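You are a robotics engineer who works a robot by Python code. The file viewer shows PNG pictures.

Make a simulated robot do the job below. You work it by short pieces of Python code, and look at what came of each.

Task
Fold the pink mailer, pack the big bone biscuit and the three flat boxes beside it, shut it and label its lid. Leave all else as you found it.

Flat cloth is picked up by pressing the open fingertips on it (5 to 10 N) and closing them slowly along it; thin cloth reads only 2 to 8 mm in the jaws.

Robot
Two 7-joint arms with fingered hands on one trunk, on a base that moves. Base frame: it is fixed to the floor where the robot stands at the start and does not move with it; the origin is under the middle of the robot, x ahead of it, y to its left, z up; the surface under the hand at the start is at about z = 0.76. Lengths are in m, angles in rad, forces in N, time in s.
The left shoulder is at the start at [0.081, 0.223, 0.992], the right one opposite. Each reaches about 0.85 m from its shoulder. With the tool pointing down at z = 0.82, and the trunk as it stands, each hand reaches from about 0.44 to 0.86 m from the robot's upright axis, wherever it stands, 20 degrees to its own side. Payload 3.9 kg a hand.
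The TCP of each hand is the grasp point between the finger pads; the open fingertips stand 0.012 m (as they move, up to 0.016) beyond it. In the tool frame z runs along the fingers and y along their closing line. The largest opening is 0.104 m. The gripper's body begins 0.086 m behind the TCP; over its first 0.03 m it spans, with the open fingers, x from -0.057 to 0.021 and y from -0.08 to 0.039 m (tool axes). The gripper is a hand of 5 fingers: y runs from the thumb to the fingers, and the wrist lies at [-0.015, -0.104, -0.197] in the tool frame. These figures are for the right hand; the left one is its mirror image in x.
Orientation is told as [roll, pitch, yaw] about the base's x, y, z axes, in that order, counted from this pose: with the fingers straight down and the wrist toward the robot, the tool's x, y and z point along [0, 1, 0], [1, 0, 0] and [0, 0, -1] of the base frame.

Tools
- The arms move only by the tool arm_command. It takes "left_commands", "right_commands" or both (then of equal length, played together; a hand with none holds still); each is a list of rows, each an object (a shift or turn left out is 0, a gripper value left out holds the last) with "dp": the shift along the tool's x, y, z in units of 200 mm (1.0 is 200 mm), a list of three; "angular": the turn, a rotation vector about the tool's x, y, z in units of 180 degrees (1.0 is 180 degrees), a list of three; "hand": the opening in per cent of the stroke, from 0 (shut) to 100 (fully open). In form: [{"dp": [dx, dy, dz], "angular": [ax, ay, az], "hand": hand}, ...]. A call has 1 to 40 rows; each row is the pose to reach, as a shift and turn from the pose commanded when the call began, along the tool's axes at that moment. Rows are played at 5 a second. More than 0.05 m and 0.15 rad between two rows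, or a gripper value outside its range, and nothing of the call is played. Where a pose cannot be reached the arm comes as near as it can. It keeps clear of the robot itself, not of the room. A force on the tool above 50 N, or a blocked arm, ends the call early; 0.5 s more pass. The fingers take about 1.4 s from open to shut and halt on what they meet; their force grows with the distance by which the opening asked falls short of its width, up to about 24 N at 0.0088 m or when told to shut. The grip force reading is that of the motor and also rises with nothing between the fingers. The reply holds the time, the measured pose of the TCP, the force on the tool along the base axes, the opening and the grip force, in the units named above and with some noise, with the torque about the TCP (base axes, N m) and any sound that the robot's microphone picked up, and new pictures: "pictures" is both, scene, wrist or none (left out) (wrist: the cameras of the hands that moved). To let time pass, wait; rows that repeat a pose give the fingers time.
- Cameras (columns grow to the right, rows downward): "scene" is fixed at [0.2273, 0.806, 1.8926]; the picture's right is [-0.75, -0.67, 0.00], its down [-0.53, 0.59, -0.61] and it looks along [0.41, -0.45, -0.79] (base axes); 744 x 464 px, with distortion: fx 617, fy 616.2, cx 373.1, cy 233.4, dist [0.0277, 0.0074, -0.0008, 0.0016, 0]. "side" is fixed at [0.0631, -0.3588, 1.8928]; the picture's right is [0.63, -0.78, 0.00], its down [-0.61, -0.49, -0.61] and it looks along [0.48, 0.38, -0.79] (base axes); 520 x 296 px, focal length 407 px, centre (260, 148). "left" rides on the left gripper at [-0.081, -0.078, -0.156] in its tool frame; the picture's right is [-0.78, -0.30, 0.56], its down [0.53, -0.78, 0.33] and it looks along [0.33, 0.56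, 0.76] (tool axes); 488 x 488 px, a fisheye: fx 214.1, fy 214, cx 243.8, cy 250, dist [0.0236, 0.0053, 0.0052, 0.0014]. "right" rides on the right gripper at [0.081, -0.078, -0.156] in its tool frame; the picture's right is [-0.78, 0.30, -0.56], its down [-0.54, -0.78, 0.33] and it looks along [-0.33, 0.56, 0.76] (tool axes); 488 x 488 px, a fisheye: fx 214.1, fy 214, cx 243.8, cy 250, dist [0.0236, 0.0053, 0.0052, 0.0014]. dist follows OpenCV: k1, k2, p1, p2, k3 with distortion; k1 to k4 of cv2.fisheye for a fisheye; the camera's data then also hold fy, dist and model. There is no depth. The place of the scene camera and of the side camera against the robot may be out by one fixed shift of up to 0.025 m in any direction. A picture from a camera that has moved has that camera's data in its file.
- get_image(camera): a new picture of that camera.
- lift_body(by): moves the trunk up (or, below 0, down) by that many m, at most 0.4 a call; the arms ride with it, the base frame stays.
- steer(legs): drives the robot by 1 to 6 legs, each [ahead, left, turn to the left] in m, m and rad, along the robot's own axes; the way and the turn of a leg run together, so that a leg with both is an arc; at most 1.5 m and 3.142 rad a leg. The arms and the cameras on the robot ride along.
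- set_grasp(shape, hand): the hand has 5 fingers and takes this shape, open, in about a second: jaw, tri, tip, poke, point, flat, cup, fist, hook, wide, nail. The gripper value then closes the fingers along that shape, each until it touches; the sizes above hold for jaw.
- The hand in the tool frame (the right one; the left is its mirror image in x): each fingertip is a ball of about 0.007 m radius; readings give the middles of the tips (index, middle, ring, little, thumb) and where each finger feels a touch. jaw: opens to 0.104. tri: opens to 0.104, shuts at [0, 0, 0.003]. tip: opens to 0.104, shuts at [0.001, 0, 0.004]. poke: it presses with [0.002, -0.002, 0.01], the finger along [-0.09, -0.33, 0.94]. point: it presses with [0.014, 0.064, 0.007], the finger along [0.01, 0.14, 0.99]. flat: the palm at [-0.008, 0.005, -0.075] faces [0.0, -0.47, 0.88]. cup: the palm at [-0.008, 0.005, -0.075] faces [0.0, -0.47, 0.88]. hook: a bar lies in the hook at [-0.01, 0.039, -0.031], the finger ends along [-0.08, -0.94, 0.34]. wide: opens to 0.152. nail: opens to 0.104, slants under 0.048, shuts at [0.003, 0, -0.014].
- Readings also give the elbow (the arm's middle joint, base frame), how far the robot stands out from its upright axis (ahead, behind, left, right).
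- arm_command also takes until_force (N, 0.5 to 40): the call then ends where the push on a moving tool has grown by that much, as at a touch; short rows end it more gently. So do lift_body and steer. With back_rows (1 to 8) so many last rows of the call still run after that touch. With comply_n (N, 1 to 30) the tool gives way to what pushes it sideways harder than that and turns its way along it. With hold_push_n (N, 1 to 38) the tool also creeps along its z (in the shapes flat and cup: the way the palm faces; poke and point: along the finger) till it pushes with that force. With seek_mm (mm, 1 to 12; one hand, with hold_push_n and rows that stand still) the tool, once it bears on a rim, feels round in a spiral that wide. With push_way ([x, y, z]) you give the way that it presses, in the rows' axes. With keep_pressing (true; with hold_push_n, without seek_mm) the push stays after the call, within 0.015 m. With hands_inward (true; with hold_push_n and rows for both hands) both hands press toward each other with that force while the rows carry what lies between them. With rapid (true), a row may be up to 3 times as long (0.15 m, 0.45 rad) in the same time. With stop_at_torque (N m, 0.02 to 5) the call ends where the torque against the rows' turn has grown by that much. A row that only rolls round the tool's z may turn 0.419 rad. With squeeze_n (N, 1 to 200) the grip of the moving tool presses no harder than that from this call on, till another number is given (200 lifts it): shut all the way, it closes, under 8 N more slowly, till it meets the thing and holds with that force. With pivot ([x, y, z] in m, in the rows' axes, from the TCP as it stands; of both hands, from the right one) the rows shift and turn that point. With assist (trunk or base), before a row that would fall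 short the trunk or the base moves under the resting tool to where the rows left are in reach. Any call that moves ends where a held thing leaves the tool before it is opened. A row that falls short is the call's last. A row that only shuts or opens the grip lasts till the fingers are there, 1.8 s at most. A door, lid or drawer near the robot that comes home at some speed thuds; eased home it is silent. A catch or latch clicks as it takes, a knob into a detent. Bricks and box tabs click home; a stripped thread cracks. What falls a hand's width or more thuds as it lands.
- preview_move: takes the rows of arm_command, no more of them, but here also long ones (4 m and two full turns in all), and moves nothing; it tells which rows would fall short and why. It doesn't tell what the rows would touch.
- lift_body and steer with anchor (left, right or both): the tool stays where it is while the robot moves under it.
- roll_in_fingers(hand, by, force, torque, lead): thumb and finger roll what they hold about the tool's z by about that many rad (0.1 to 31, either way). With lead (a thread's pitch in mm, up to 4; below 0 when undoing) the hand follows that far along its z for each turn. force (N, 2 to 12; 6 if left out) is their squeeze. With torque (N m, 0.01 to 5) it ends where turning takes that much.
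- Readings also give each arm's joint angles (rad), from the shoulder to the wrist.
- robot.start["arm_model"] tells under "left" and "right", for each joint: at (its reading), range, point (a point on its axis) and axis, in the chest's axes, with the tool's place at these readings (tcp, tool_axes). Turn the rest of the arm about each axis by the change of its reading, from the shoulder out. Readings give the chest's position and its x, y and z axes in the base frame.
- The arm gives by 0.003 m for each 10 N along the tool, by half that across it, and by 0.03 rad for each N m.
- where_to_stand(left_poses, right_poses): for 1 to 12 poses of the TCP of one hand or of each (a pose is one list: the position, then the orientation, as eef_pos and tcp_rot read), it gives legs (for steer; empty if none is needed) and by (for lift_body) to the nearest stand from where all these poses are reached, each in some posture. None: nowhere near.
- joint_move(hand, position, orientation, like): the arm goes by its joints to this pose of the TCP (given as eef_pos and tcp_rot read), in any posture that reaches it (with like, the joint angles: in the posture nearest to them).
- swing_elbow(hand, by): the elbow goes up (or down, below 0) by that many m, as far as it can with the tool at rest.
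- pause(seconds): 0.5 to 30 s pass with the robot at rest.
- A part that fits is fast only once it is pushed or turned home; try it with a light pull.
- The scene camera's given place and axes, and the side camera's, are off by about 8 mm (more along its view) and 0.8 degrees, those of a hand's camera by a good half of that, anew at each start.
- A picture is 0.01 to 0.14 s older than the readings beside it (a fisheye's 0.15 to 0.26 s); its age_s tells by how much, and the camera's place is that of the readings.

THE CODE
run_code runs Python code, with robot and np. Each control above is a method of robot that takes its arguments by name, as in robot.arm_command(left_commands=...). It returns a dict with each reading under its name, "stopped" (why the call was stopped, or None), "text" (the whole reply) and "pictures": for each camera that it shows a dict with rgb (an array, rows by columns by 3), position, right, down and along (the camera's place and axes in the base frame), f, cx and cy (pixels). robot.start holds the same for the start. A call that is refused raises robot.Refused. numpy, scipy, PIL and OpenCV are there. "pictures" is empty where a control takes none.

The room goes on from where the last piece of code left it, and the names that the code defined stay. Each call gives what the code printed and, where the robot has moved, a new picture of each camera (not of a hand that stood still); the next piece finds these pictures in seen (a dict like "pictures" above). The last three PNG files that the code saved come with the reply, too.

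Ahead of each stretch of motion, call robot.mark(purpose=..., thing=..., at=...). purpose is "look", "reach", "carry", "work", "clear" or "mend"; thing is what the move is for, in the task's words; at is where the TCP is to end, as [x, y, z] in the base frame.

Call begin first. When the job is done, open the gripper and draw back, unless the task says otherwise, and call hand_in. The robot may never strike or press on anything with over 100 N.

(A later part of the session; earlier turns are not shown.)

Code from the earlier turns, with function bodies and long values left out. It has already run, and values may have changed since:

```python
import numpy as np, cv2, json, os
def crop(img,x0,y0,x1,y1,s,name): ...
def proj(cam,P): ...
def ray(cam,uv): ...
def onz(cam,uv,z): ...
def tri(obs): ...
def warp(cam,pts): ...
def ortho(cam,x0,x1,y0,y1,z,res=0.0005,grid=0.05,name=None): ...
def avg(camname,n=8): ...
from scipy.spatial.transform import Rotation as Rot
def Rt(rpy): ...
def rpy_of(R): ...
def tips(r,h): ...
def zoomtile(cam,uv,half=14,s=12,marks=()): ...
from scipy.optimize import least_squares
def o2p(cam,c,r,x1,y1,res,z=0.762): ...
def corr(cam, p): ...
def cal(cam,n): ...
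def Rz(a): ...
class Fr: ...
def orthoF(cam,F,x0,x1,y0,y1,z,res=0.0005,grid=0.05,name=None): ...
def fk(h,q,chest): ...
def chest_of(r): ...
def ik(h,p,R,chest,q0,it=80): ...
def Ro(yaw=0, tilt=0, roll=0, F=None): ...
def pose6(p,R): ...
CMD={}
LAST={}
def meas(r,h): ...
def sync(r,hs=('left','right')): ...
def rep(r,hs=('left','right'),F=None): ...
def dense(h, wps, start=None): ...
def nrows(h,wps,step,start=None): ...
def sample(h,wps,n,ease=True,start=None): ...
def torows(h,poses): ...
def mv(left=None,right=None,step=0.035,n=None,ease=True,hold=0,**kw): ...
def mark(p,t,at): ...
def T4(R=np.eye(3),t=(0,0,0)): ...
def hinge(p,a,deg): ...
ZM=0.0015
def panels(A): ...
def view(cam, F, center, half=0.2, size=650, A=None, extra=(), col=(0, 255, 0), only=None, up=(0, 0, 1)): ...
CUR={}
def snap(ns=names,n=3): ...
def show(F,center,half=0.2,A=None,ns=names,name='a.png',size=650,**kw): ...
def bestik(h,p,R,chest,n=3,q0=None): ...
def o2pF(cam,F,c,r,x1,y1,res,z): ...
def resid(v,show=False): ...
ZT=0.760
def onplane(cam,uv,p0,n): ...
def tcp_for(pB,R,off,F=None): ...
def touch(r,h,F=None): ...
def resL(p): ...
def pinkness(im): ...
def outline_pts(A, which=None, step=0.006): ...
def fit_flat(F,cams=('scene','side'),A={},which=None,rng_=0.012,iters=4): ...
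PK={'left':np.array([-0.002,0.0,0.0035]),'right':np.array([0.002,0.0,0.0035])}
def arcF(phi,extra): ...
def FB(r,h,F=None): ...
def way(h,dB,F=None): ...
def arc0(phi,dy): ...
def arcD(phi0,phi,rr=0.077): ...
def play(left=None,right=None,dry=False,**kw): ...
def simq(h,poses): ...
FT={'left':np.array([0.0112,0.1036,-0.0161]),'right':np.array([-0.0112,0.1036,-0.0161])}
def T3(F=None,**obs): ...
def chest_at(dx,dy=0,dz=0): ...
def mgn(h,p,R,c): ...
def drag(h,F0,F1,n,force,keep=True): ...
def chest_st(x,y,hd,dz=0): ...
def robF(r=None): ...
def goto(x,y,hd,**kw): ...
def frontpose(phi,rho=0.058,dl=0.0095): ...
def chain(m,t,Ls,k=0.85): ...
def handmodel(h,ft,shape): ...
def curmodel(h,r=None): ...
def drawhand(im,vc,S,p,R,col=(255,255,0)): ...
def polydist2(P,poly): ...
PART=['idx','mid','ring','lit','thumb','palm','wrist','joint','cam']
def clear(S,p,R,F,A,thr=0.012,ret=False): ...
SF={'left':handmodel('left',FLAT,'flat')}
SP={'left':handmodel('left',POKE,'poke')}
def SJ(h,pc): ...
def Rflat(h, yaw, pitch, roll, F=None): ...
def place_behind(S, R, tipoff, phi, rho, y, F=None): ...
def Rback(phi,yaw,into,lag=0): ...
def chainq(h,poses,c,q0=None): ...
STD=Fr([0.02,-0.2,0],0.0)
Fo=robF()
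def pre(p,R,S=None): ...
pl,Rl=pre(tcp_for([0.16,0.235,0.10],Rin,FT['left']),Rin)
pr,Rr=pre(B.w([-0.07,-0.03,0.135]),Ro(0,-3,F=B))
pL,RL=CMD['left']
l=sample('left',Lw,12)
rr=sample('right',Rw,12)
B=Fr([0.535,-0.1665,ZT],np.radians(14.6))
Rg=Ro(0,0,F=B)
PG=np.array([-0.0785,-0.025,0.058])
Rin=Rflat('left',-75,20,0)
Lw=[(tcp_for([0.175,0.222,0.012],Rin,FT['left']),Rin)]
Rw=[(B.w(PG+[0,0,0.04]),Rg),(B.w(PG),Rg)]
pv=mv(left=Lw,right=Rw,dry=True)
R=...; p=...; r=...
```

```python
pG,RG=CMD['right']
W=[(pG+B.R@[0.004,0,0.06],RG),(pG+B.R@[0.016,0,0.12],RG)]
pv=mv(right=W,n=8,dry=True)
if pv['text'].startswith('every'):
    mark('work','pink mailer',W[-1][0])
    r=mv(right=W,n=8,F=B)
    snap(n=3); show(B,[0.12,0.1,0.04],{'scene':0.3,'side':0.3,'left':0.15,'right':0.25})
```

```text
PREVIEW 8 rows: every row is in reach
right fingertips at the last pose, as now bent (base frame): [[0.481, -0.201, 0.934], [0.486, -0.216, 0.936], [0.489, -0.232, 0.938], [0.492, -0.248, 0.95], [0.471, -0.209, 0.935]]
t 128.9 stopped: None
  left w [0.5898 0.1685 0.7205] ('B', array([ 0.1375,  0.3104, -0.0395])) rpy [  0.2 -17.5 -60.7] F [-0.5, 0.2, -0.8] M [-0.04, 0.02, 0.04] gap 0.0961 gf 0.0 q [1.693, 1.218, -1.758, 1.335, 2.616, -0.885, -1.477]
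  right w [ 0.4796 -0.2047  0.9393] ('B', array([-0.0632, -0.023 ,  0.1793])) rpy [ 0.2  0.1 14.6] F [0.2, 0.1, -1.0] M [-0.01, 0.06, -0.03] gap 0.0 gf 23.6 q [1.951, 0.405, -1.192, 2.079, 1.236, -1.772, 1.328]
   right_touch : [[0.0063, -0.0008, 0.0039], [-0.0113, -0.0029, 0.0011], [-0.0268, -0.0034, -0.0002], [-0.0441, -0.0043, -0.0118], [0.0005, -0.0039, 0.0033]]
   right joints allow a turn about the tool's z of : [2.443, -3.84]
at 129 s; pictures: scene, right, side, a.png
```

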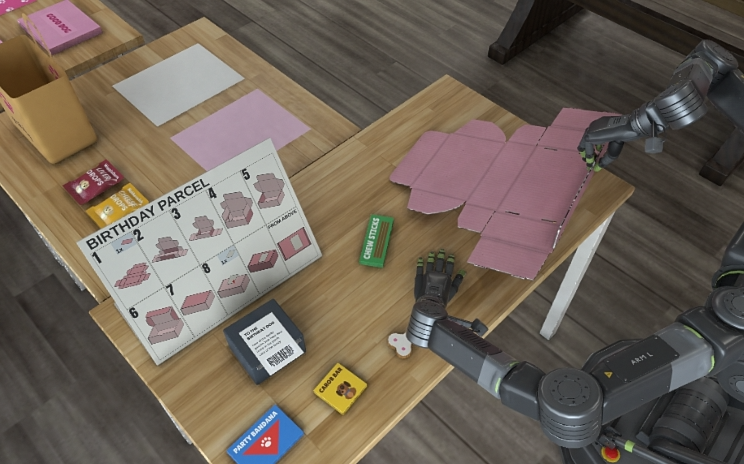

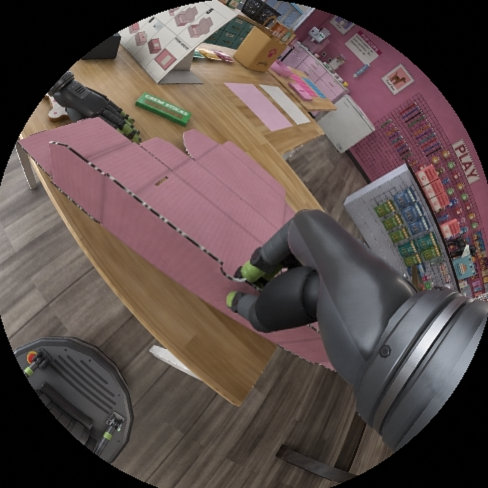

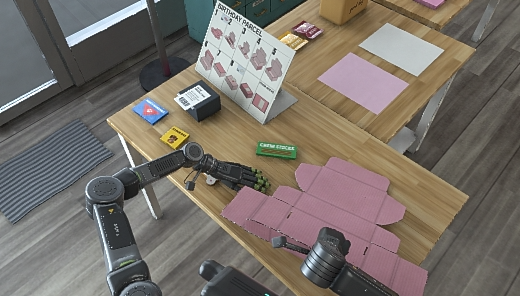

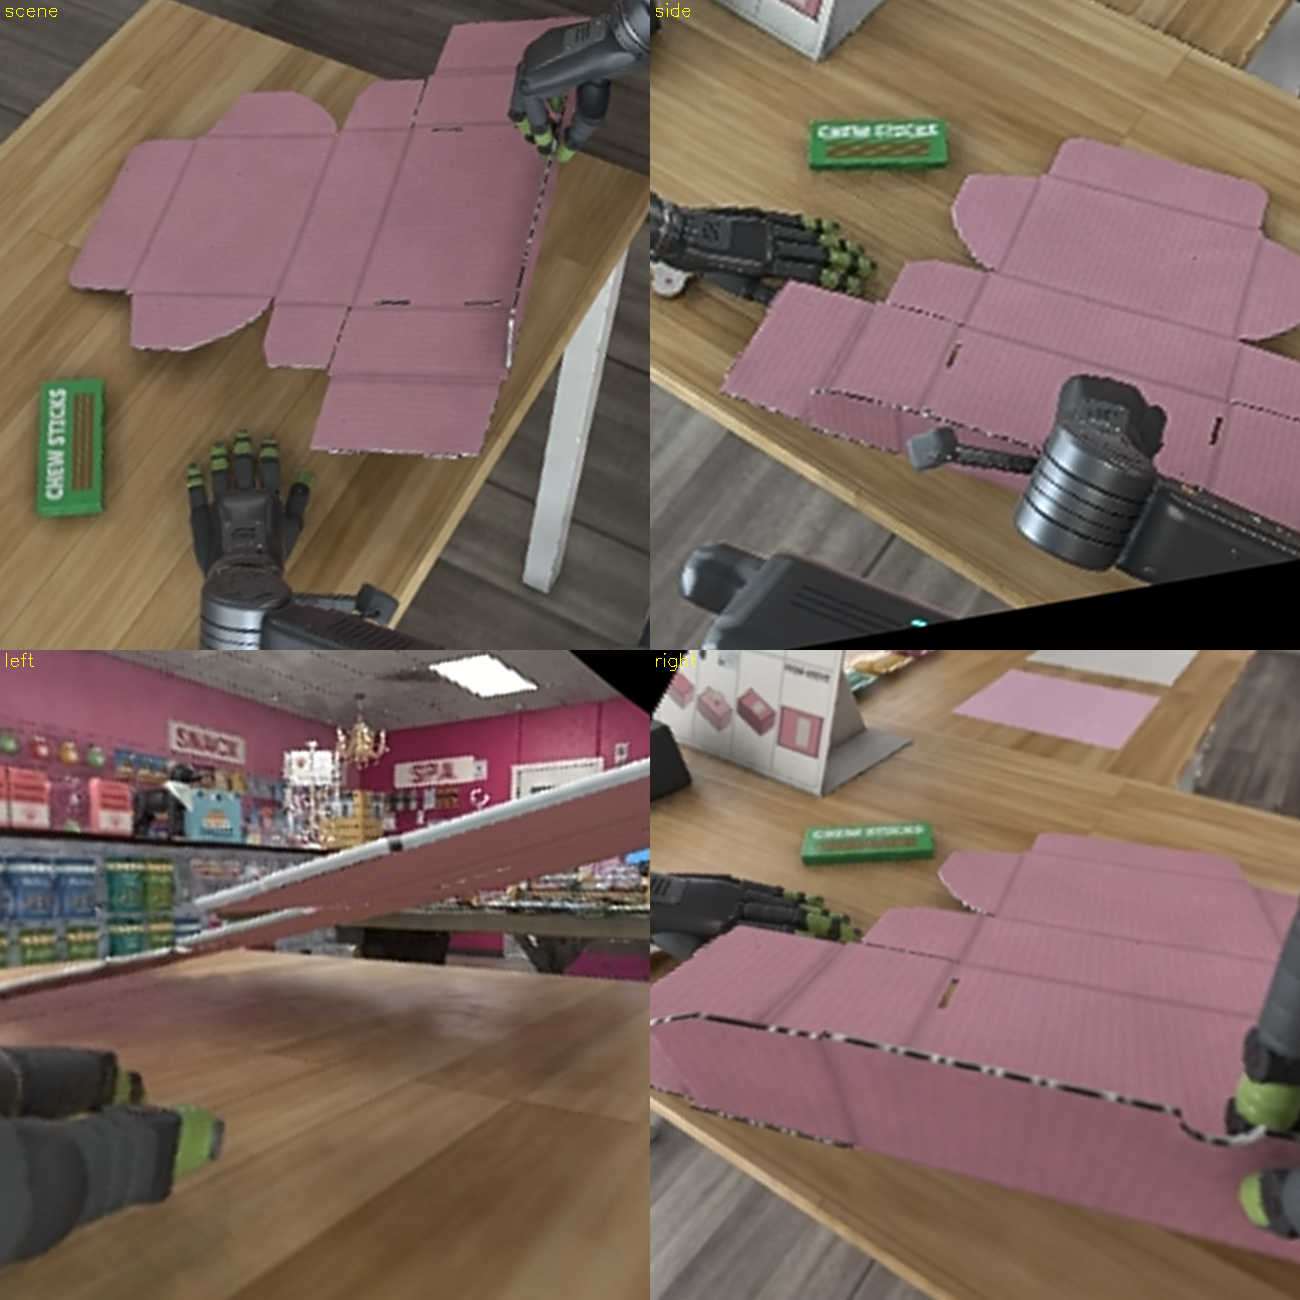

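```python
a=T3(scene=(131,347),side=(968,176),right=(952,854)); b=T3(scene=(311,449),side=(789,282),right=(740,926)); c=T3(scene=(272,298),side=(993,268)); d=T3(scene=(70,284),side=(1066,142))
class Fr3(Fr):
    def __init__(s,o,R): s.o=np.array(o,float); s.R=R; s.yaw=np.arctan2(R[1,0],R[0,0])
def tilted(F,deg,xp=0.382,dx=0):
    Ry=Rot.from_euler('y',np.radians(deg)).as_matrix(); piv=np.array([xp,0,0]); return Fr3(F.w(piv-Ry@piv+[dx,0,0]),F.R@Ry)
BT=tilted(B,15.0)
print(B.l(BT.w(panels({})['wL'][5])),B.l(BT.w(panels({})['iL'][2])),B.l(BT.w(panels({})['wL'][0])))
for yw,x in ((-75,0.205),(-85,0.21),(-92,0.21),(-92,0.2)):
    R=Rflat('left',yw,19,0)
    print(yw,x,[clear(SF['left'],tcp_for([x,y,0.012],R,FT['left']),R,BT,{'f':76},0.02) for y in (0.17,0.12,0.075)],mgn('left',tcp_for([x,0.075,0.012],R,FT['left']),R,chest_of(LAST['r'])))
```

```text
[0.2912 0.1512 0.0283] [array([1.1, 2. ]), array([-1.4, -0.2]), array([ 2.7, -1.5])]
[0.1006 0.2691 0.0806] [array([-0.2, -0.5]), array([-0.4, -0.5]), array([0.1, 1. ])]
[0.1705 0.0955 0.0624] [array([-0.2, -0.1]), array([-0.1,  0.2])]
[0.3771 0.0659 0.0045] [array([1.7, 1.6]), array([ 1.1, -1.9])]
[0.2829 0.181  0.0281] [0.0849 0.283  0.0812] [0.167  0.111  0.0592]
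-75 0.205 ['table:thumb-50', 'beL:palm+18 wL:lit+5 iL:cam+8 table:thumb-50', 'lid:ring+13 beL:palm-0 wL:lit-6 iL:cam-23 table:thumb-50'] 0.94/0.84
-85 0.21 ['wL:ring+18 table:thumb-47', 'wL:lit-0 table:thumb-47', 'lid:lit+9 beL:palm+15 wL:palm-12 iL:cam-7 table:thumb-47'] 0.71/0.85
-92 0.21 ['wL:ring+16 table:thumb-45', 'wL:lit-4 table:thumb-45', 'lid:lit+6 wL:palm-13 table:thumb-45'] 0.57/0.87
-92 0.2 ['wL:ring+19 table:thumb-48', 'wL:lit-2 table:thumb-48', 'lid:lit+8 beL:palm+18 wL:palm-12 iL:cam+13 table:thumb-48'] 0.59/0.86
at 129 s; pictures: none, as the robot has not moved
```

```python
PP=panels({}); mdl=np.array([PP['wL'][5],PP['iL'][2],[0.159,0.113,ZM],[0.376,0.102,ZM]]); obs=B.w(np.array([a,b,c,d]))
def mk(v): return tilted(Fr(B.o+[v[0],v[1],0],B.yaw+v[2]),v[3])
s=least_squares(lambda v:(mk(v).w(mdl)-obs).ravel(),[0,0,0,15]); print(s.x,s.fun.round(4))
Bl=Fr(B.o+[s.x[0],s.x[1],0],B.yaw+s.x[2]); BT=mk(s.x); print(Bl.o,np.degrees(Bl.yaw))
_clear=clear
def clear(S,p,R,F,A,thr=0.012,ret=False):
    o=_clear(S,p,R,F,A,ret=True)
    Ww=S[:,:3]@R.T+p; on=(Ww[:,0]>0.4109+0.075*(Ww[:,1]+0.396)-S[:,3])&(Ww[:,1]>-0.3963-0.0803*(Ww[:,0]-0.411)-S[:,3])
    dd=np.where(on,Ww[:,2]-ZT-S[:,3],9); i=dd.argmin(); o['table']=(dd[i],PART[int(S[i,4])],Ww[i])
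    return o if ret else ' '.join('%s:%s%+.0f'%(n,v[1],v[0]*1000) for n,v in o.items() if v[0]<thr)
Rin=Rflat('left',-90,19,0,Bl)
Lw=[(tcp_for([0.195,0.19,0.0125],Rflat('left',-84,19,0,Bl),FT['left'],Bl),Rflat('left',-84,19,0,Bl)),(tcp_for([0.197,0.13,0.0125],Rin,FT['left'],Bl),Rin),(tcp_for([0.195,0.07,0.0125],Rin,FT['left'],Bl),Rin)]
for w in sample('left',Lw,8): print(Bl.l(w[0]+w[1]@FT['left']).round(3),clear(SF['left'],*w[:2],BT,{'f':76},0.02))
mv(left=Lw,n=9,dry=True)
print('chew',Bl.l([0.805,0.092,0.776]),Bl.l([0.73,0.215,0.776]),Bl.l([0.77,0.24,0.776]))
```

```text
[-0.0044 -0.0069 -0.0801 15.2148] [-0.0009  0.0009  0.0002  0.0007  0.0008  0.0016 -0.0003 -0.0019 -0.0024  0.0004  0.0002 -0.0015]
[ 0.5306 -0.1734  0.76  ] 10.012545300338862
[0.174 0.231 0.012] table:mid+4
[0.189 0.211 0.012] table:mid+5
[0.195 0.19  0.012] table:mid+5
[0.199 0.163 0.012] wL:ring+19 table:mid+5
[0.197 0.134 0.012] wL:lit+5 table:mid+5
[0.197 0.106 0.012] wL:lit-5 table:mid+5
[0.196 0.083 0.012] lid:lit+13 beL:palm+16 wL:lit-10 iL:cam+8 table:mid+5
[0.195 0.07  0.012] lid:lit+8 beL:palm+10 wL:palm-15 iL:cam-2 table:mid+5
PREVIEW 9 rows: every row is in reach
left fingertips at the last pose, as now bent (base frame): [[0.685, -0.064, 0.775], [0.709, -0.071, 0.772], [0.728, -0.057, 0.77], [0.745, -0.028, 0.775], [0.648, -0.025, 0.783]]
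chew [0.3164 0.2136 0.016 ] [0.2639 0.3478 0.016 ] [0.3076 0.3655 0.016 ]
at 129 s; pictures: scene, side
```

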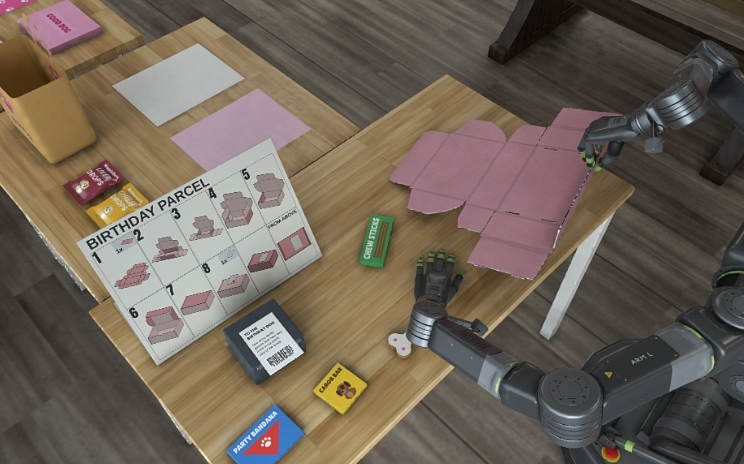

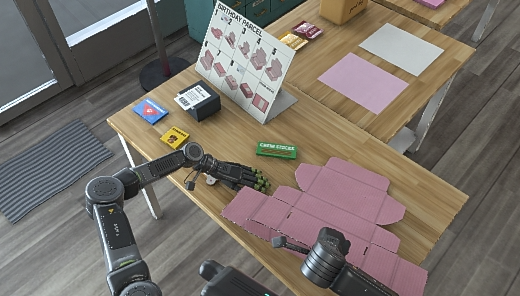

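```python
Lw=[(tcp_for([0.198,0.19,0.0125],Rflat('left',-84,19,0,Bl),FT['left'],Bl),Rflat('left',-84,19,0,Bl)),(tcp_for([0.205,0.135,0.0125],Rin,FT['left'],Bl),Rin),(tcp_for([0.205,0.078,0.0125],Rin,FT['left'],Bl),Rin)]
mark('reach','pink mailer back wall',Lw[-1][0])
r=mv(left=Lw,n=9,F=Bl); print(touch(r,'left',Bl),r['left_elbow'])
snap(n=3); show(Bl,[0.12,0.1,0.04],{'scene':0.3,'side':0.3,'left':0.15,'right':0.25})
ch=chest_of(LAST['r'])
for nm,S,off in (('jaw',SJ('right',0),np.array([0,0,0.003])),('poke',SP['right'],PK['right'])):
  for yw,t,pp in ((80,15,[-0.03,-0.2]),(80,25,[-0.035,-0.195]),(70,25,[-0.035,-0.195]),(80,35,[-0.035,-0.19]),(70,15,[-0.035,-0.215])):
    R=Ro(yw,t,F=Bl); p=tcp_for(pp+[0.0105],R,off,Bl); print(nm,yw,t,pp,[clear(S,p,R,Bl,{'f':90,'b':ph},0.012) for ph in (131,)],mgn('right',p,R,ch))
```

```text
t 132.0 stopped: None
  left w [0.6911 0.03   0.7195] ('B', array([ 0.1934,  0.1724, -0.0405])) rpy [  0.  -18.8 -79.9] F [-0.9, -0.1, -1.3] M [-0.01, 0.03, 0.03] gap 0.0961 gf 0.1 q [1.562, 0.611, -1.403, 0.703, 2.41, -1.272, -1.557]
  right w [ 0.4797 -0.2063  0.9372] ('B', array([-0.0558, -0.0235,  0.1772])) rpy [ 0.2  0.  14.6] F [-0.2, -1.2, -1.1] M [0.03, -0.02, -0.07] gap 0.0 gf 23.8 q [1.965, 0.408, -1.206, 2.08, 1.243, -1.759, 1.333]
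   left_touch : [None, None, None, [0.055, 0.0549, -0.0729], None]
   right_touch : [[0.0067, -0.0001, 0.0044], [-0.0109, -0.0022, 0.0018], [-0.0269, -0.0051, -0.0011], [-0.041, -0.0044, -0.0128], [0.0003, -0.0039, 0.0025]]
   left joints allow a turn about the tool's z of : [0.175, -0.873]
[None, None, None, [0.2485, 0.144, 0.0462], None] [0.3765, 0.1989, 0.9244]
jaw 80 15 [-0.03, -0.2] ['oR:thumb-0 iR:thumb-3 table:thumb+0'] 0.66/0.86
jaw 80 25 [-0.035, -0.195] ['oR:thumb-4 iR:thumb-3 table:thumb-1'] 0.65/0.83
jaw 70 25 [-0.035, -0.195] ['oR:thumb-4 iR:thumb-3 table:thumb-1'] 0.76/0.83
jaw 80 35 [-0.035, -0.19] ['oR:thumb-5 iR:thumb-4 table:thumb-2'] 0.61/0.80
jaw 70 15 [-0.035, -0.215] ['oR:idx+3 iR:thumb-3 table:thumb+0'] 0.76/0.86
poke 80 15 [-0.03, -0.2] ['oR:idx+0 iR:idx+3 table:idx+3'] 0.66/0.86
poke 80 25 [-0.035, -0.195] ['oR:idx+0 iR:idx+7 table:idx+3'] 0.65/0.83
poke 70 25 [-0.035, -0.195] ['oR:idx+0 iR:idx+7 table:idx+3'] 0.77/0.83
poke 80 35 [-0.035, -0.19] ['oR:idx+0 iR:idx+11 table:idx+3'] 0.61/0.80
poke 70 15 [-0.035, -0.215] ['oR:idx+8 iR:idx+0 table:idx+3'] 0.77/0.86
at 132 s; pictures: scene, left, side, a.png
```

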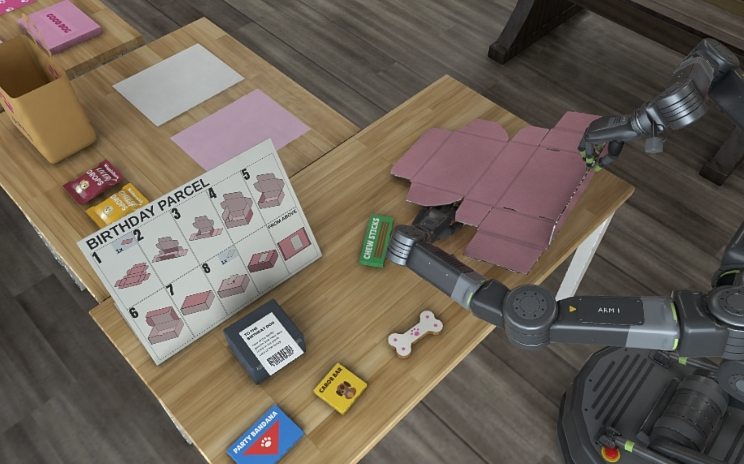

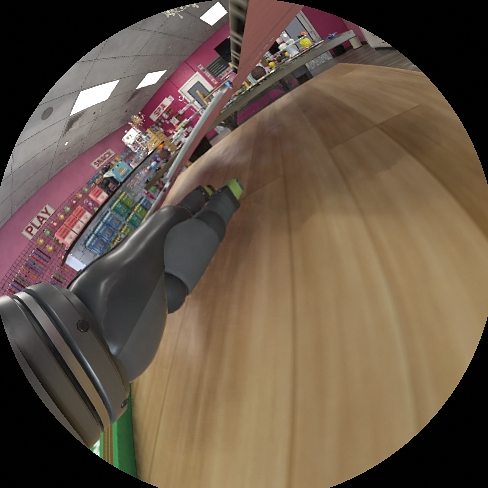

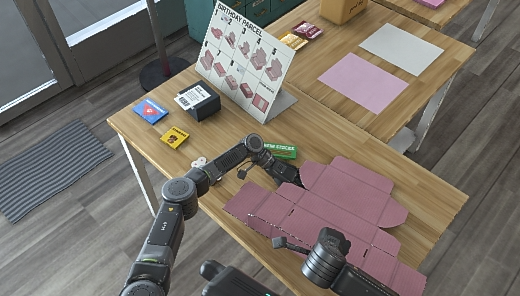

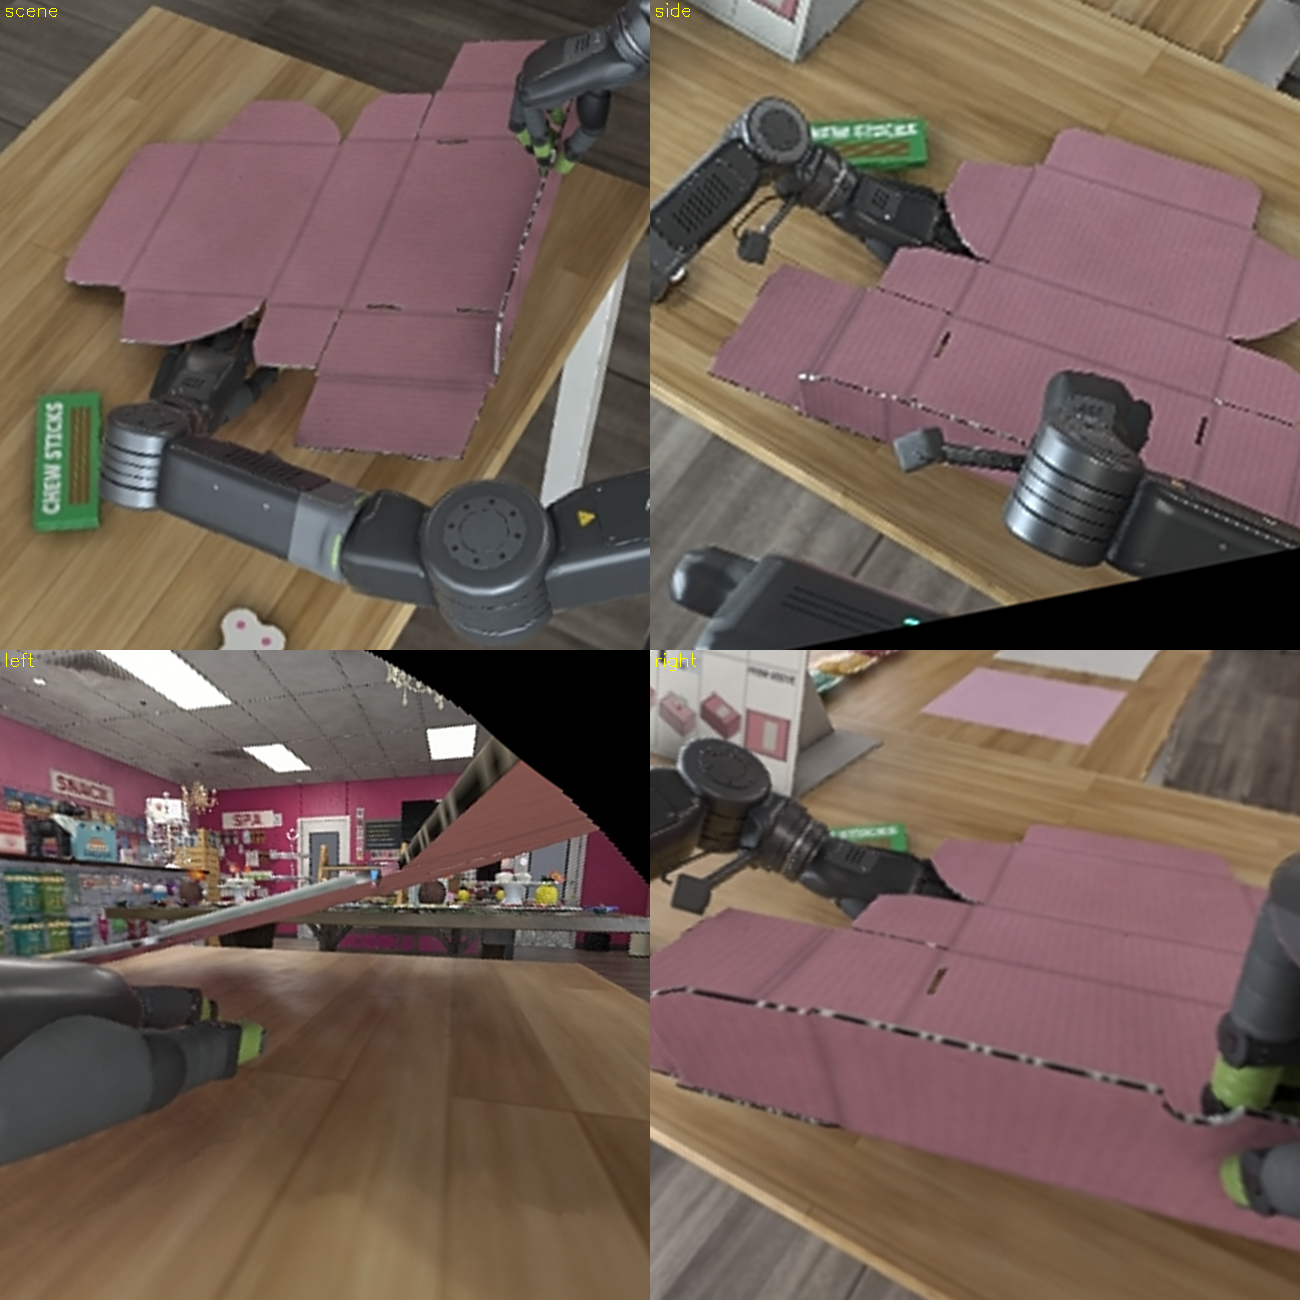

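```python
Rl2=Rflat('left',-90,3,0,Bl)
Lw=[(tcp_for([0.2,0.072,0.04],Rl2,FT['left'],Bl),Rl2)]
print(clear(SF['left'],*Lw[0],Bl,{'b':60},0.02))
Rw=[(pG+B.R@[0.006,0,0.06],RG),(pG+[0,0,0.003],RG)]
pv=mv(left=Lw,right=Rw,n=9,dry=True)
if pv['text'].startswith('every'):
    mark('work','pink mailer back wall',Lw[-1][0])
    r=mv(left=Lw,right=Rw,n=9,F=Bl); print(touch(r,'left',Bl),r['left_elbow'])
    snap(n=3); show(Bl,[0.08,0.05,0.04],{'scene':0.3,'side':0.3,'left':0.15,'right':0.25},A={'f':90})
```

```text
table:wrist+5
PREVIEW 9 rows: every row is in reach
left fingertips at the last pose, as now bent (base frame): [[0.689, -0.061, 0.799], [0.714, -0.068, 0.8], [0.733, -0.055, 0.795], [0.752, -0.025, 0.805], [0.653, -0.021, 0.795]]
right fingertips at the last pose, as now bent (base frame): [[0.468, -0.204, 0.815], [0.472, -0.222, 0.818], [0.475, -0.238, 0.819], [0.477, -0.253, 0.832], [0.458, -0.213, 0.816]]
t 134.5 stopped: None
  left w [0.6899 0.005  0.7237] ('B', array([ 0.1879,  0.148 , -0.0363])) rpy [  0.2 -34.5 -80.1] F [0.3, 0.0, -0.5] M [0.02, 0.02, 0.01] gap 0.0961 gf 0.1 q [1.389, 0.562, -1.063, 0.634, 2.417, -1.356, -1.656]
  right w [ 0.4661 -0.2118  0.8187] ('B', array([-0.0702, -0.0266,  0.0587])) rpy [-0.3 -0.3 14.6] F [-0.2, 1.2, 0.9] M [-0.04, -0.05, 0.01] gap 0.0 gf 23.5 q [1.751, 0.461, -1.405, 2.248, 0.948, -1.667, 1.449]
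   left_touch : [[-0.011, 0.0716, -0.0592], None, None, None, None]
   right_touch : [[0.0064, -0.0014, 0.0049], [-0.0096, -0.0025, 0.0026], [-0.028, -0.0041, 0.0008], None, [-0.0014, -0.0047, 0.0023]]
   left joints allow a turn about the tool's z of : [0.175, -1.047]
   right joints allow a turn about the tool's z of : [2.094, -4.189]
[[0.1767, 0.1226, 0.053], None, None, None, None] [0.3705, 0.1826, 0.8791]
at 134 s; pictures: scene, right, left, side, a.png
```

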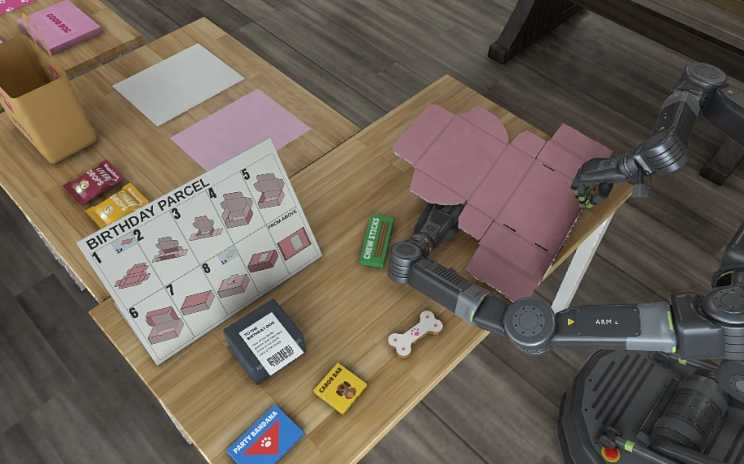

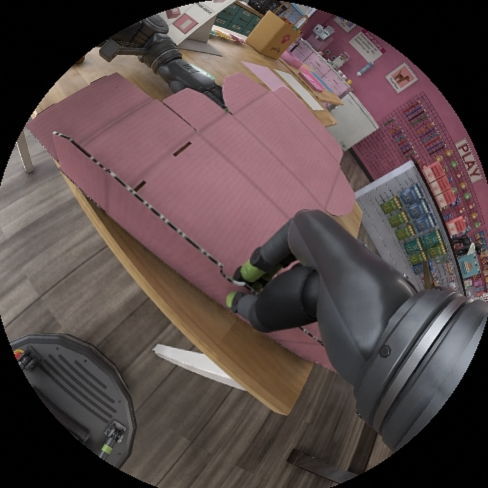

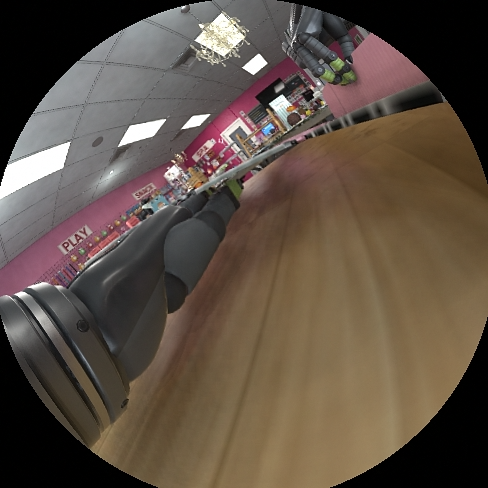

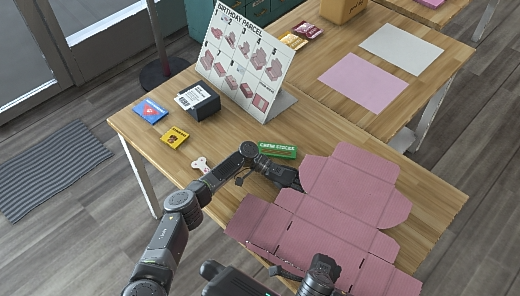

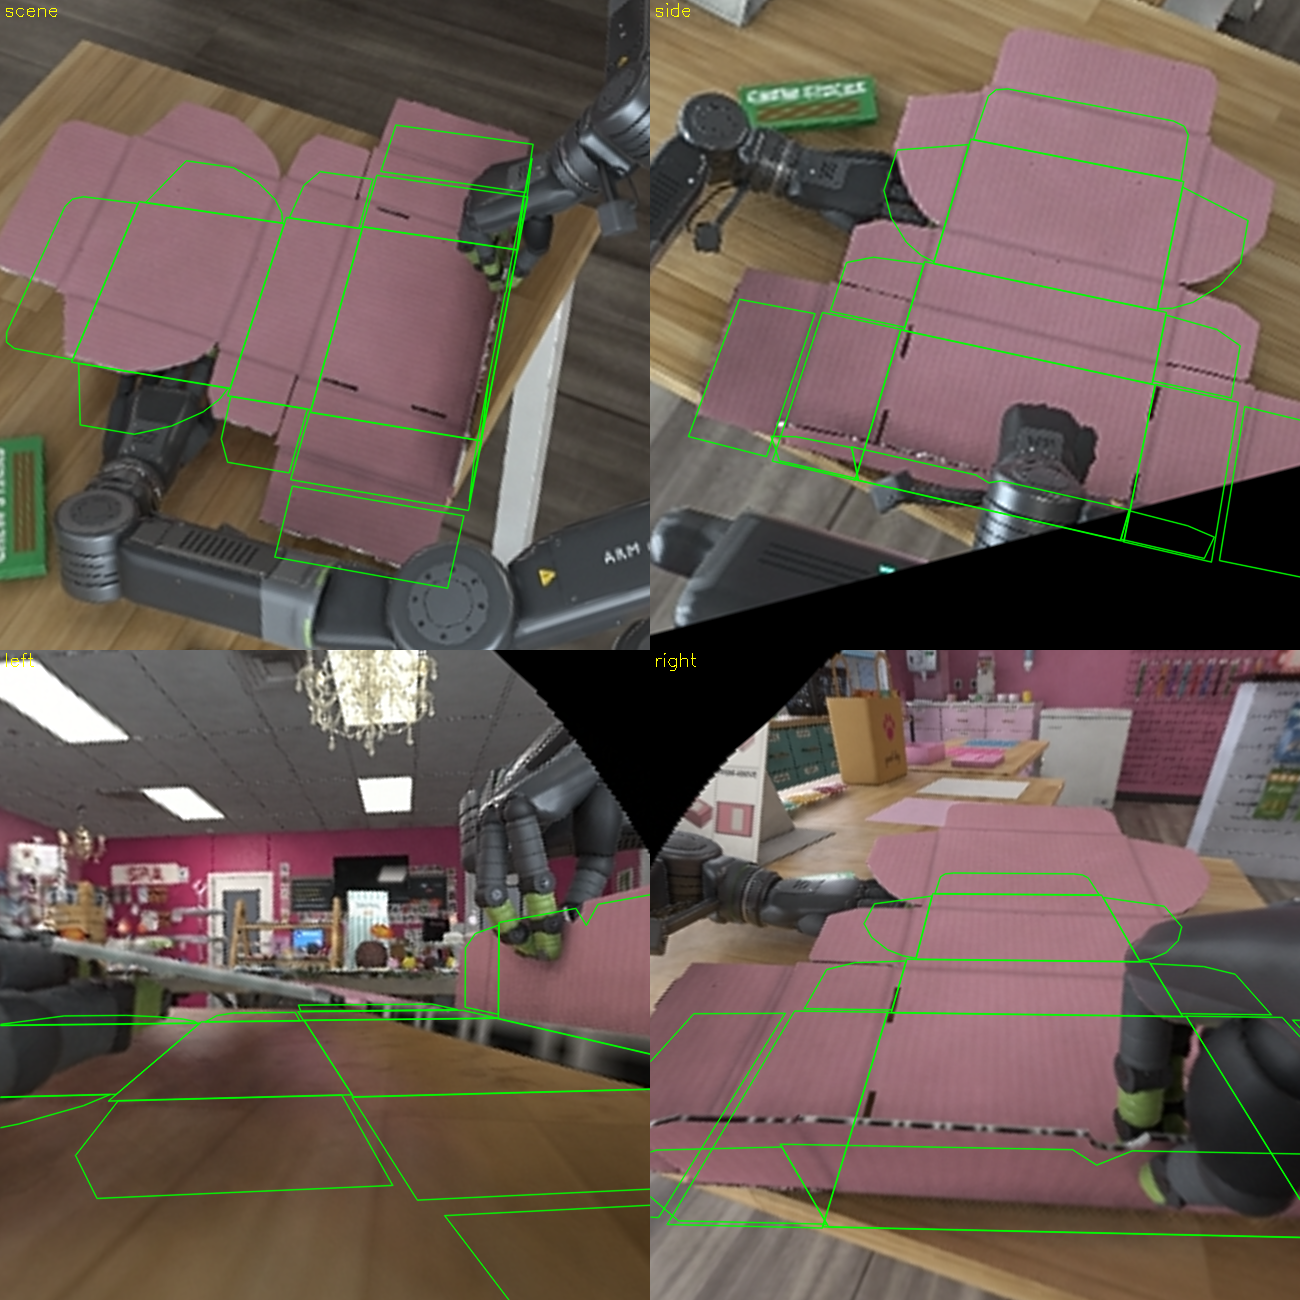

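```python
snap()
from PIL import Image
Image.fromarray(CUR['scene']['rgb']).resize((1488,928),Image.LANCZOS).save('s.png')
Image.fromarray(CUR['side']['rgb']).resize((1040,592),Image.LANCZOS).save('d.png')
im=np.hstack([CUR['left']['rgb'],CUR['right']['rgb']])
Image.fromarray(im).resize((1464,732),Image.LANCZOS).save('h.png')
```

```text
at 134 s; pictures: s.png, d.png, h.png
```

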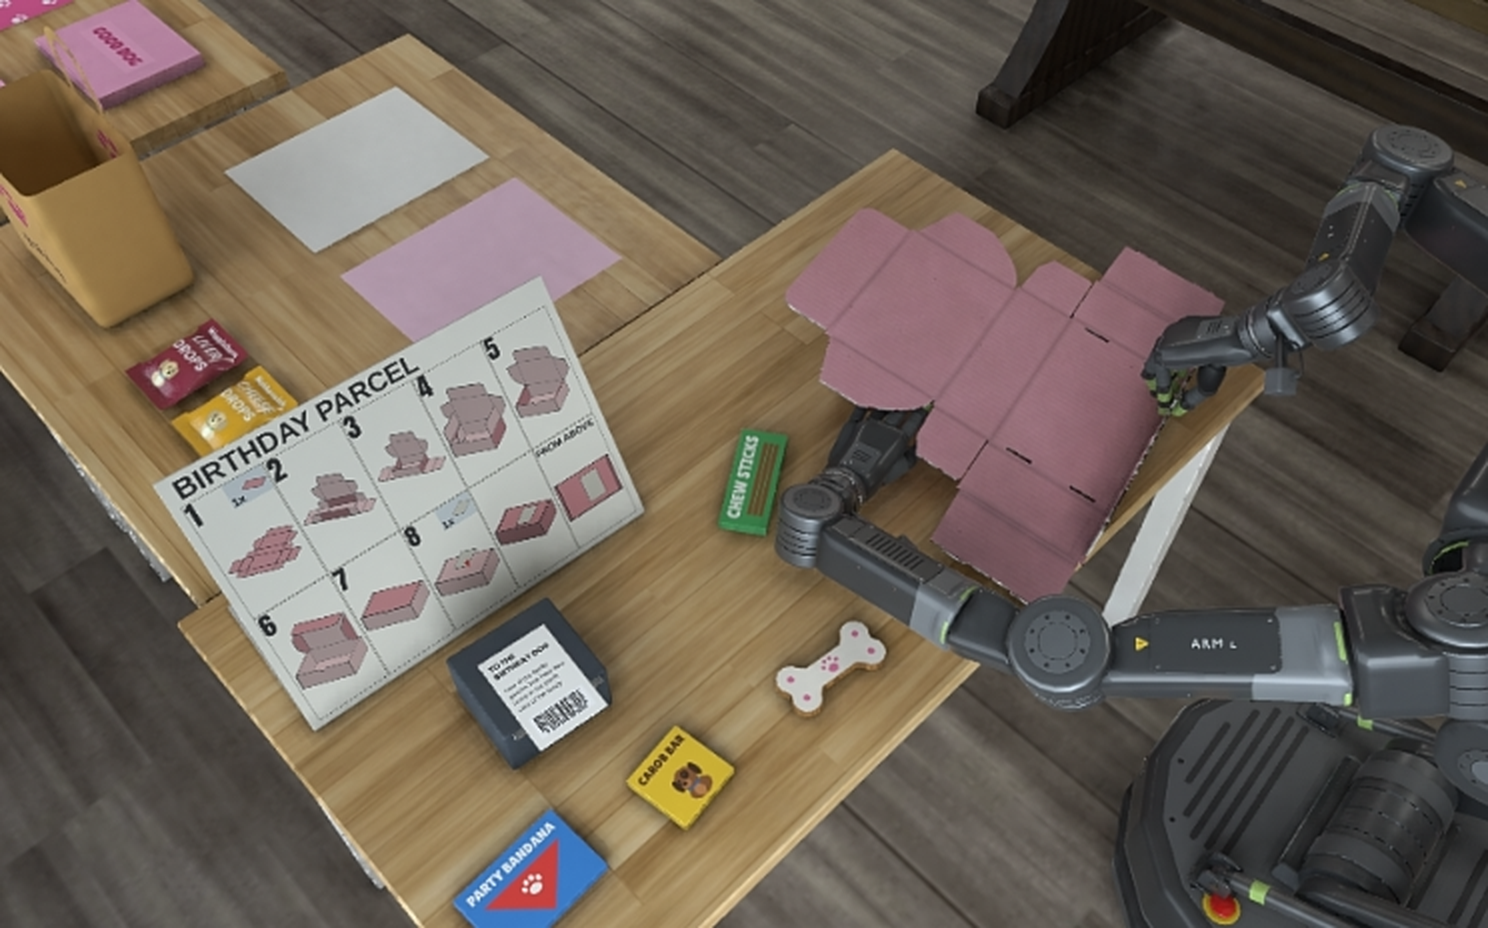

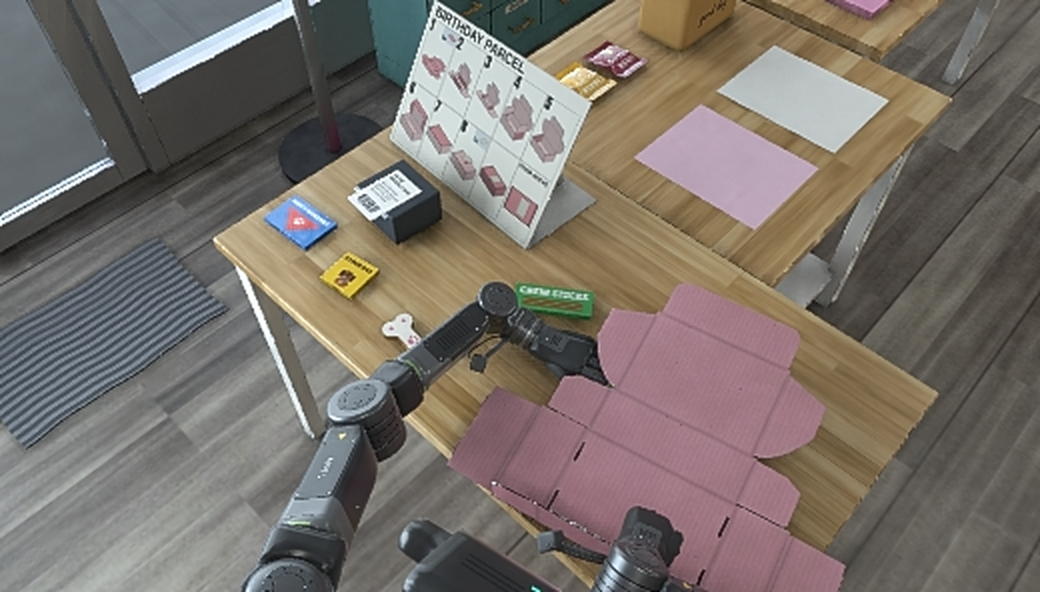

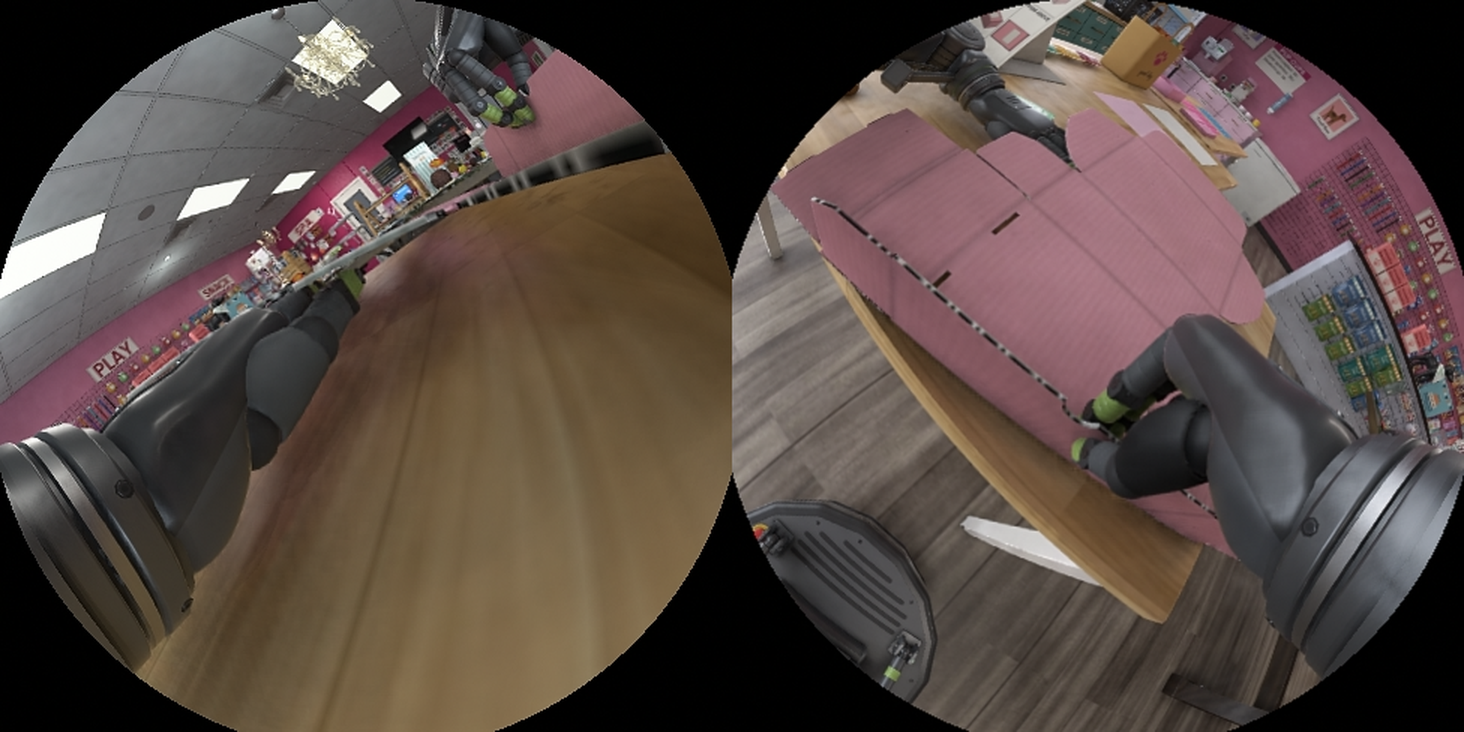

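```python
B=Fr(np.array([0.537,-0.1734,0.76]),np.radians(8.7))
Bt=tilted(B,-11,xp=-0.0785)
r=LAST['r']; c=chest_of(r)
show(Bt,[0.08,0,0.0],{'scene':0.33,'side':0.33,'left':0.2,'right':0.3},A={'f':90})
S0=SJ('right',0)
for pos,yw,tl in [((0.01,-0.08,0.0147),60,0),((0.0,-0.08,0.0147),75,0),((0.0,-0.08,0.0147),60,0),((0.0,-0.08,0.0147),45,0),((-0.035,-0.2,0.0147),75,12),((-0.035,-0.2,0.0147),75,0)]:
    R=Ro(yw,tl,0,B); p=B.w(pos)
    print(pos,yw,tl,mgn('right',p,R,c))
    for ph in (80,90,100,110,120,131): print('   ',ph,clear(S0,p,R,B,{'f':90,'b':ph}))
sched={20:(-78,12,0),40:(-85,5,10),65:(-92,5,30),90:(-98,8,45),112:(-100,15,40),135:(-98,22,25)}
def backR(ph):
    ks=sorted(sched); v=[np.interp(ph,ks,[sched[k][i] for k in ks]) for i in range(3)]
    return Rflat('left',*v,F=B)
ps=[CMD['left']]
for ph in (25,40,55,70,85,100,115,131):
    R=backR(ph); p,dl=place_behind(SF['left'],R,FT['left'],ph,0.135,0.065,B); ps.append((p,R))
    print(ph,p.round(3),round(dl,3),clear(SF['left'],p,R,B,{'f':90,'b':ph}))
print(chainq('left',ps,c,r['left_joint angles']))
```

```text
(0.01, -0.08, 0.0147) 60 0 0.76/0.89
    80 base:mid+0 table:mid+3
    90 base:mid+0 b:lit+10 lid:palm+8 table:mid+3
    100 base:mid+0 b:lit-3 lid:palm-9 wR:palm+1 table:mid+3
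    110 base:mid+0 b:lit-9 lid:palm-16 wR:palm-17 table:mid+3
    120 base:mid+0 b:ring-10 lid:palm-17 wR:wrist-37 table:mid+3
    131 base:mid+0 b:mid-10 lid:thumb-17 t:cam-2 wR:thumb-17 table:mid+3
(0.0, -0.08, 0.0147) 75 0 0.74/0.90
    80 base:mid+0 table:mid+3
    90 base:mid+0 table:mid+3
    100 base:mid+0 b:lit+7 lid:palm+0 wR:joint+0 table:mid+3
    110 base:mid+0 b:lit-6 lid:palm-16 wR:joint-27 table:mid+3
    120 base:mid+0 b:lit-9 lid:palm-15 wR:wrist-33 table:mid+3
    131 base:mid+0 b:ring-9 lid:palm-14 wR:thumb-18 table:mid+3
(0.0, -0.08, 0.0147) 60 0 0.71/0.89
    80 base:mid+0 table:mid+3
    90 base:mid+0 table:mid+3
    100 base:mid+0 b:lit+7 lid:palm+0 wR:palm+10 table:mid+3
    110 base:mid+0 b:lit-6 lid:palm-15 wR:palm-9 table:mid+3
    120 base:mid+0 b:ring-9 lid:palm-17 wR:wrist-35 table:mid+3
    131 base:mid+0 b:ring-9 lid:thumb-18 t:cam+6 wR:thumb-18 table:mid+3
(0.0, -0.08, 0.0147) 45 0 0.62/0.89
    80 base:mid+0 table:mid+3
    90 base:mid+0 table:mid+3
    100 base:mid+0 b:lit+10 lid:palm+4 wR:palm+7 table:mid+3
    110 base:mid+0 b:lit-4 lid:palm-14 wR:palm-7 table:mid+3
    120 base:mid+0 b:ring-10 lid:palm-16 t:joint+2 wR:wrist-19 table:mid+3
    131 base:mid+0 b:mid-9 lid:wrist-14 t:cam-4 beR:lit+11 wR:wrist-23 table:mid+3
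(-0.035, -0.2, 0.0147) 75 12 0.74/0.87
    80 oR:thumb+1 iR:thumb-1 table:thumb+2
    90 oR:thumb+1 iR:thumb-1 table:thumb+2
    100 oR:thumb+1 iR:thumb-1 table:thumb+2
    110 oR:thumb+1 iR:thumb-1 table:thumb+2
    120 oR:thumb+1 iR:thumb-1 table:thumb+2
    131 wR:mid+10 oR:thumb+1 iR:thumb-1 table:thumb+2
(-0.035, -0.2, 0.0147) 75 0 0.68/0.90
    80 oR:mid+0 iR:thumb+1 table:mid+3
    90 oR:mid+0 iR:thumb+1 table:mid+3
    100 oR:mid+0 iR:thumb+1 table:mid+3
    110 oR:mid+0 iR:thumb+1 table:mid+3
    120 oR:mid+0 iR:thumb+1 table:mid+3
    131 wR:palm+1 oR:mid+0 iR:thumb+1 table:mid+3
25 [ 0.701 -0.001  0.716] 0.041 b:thumb+2 lid:thumb+2 beL:thumb+3 wL:palm-0 table:thumb+9
40 [ 0.696 -0.007  0.739] 0.05 b:thumb+8 lid:thumb+0 beL:thumb+11 wL:thumb-1
55 [ 0.679 -0.008  0.773] 0.062 lid:thumb+3 wL:thumb-0
70 [ 0.647 -0.01   0.814] 0.061 lid:thumb+4 wL:thumb-1
85 [ 0.602 -0.012  0.849] 0.051 lid:thumb+4 wL:thumb-0
100 [ 0.556 -0.015  0.865] 0.038 lid:thumb+3 wL:thumb-1
115 [ 0.516 -0.017  0.861] 0.027 lid:thumb+2 wL:thumb-1
131 [ 0.484 -0.018  0.84 ] 0.019 lid:thumb+2 wL:thumb-1
(['0.70/0.84', '0.52/0.86', '0.36/0.89', '0.28/0.89', '0.27/0.88', '0.34/0.88', '0.42/0.88', '0.53/0.88'], array([ 1.19,  0.9 , -0.69,  1.68,  2.09, -1.48, -0.49]))
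at 134 s; pictures: a.png
```

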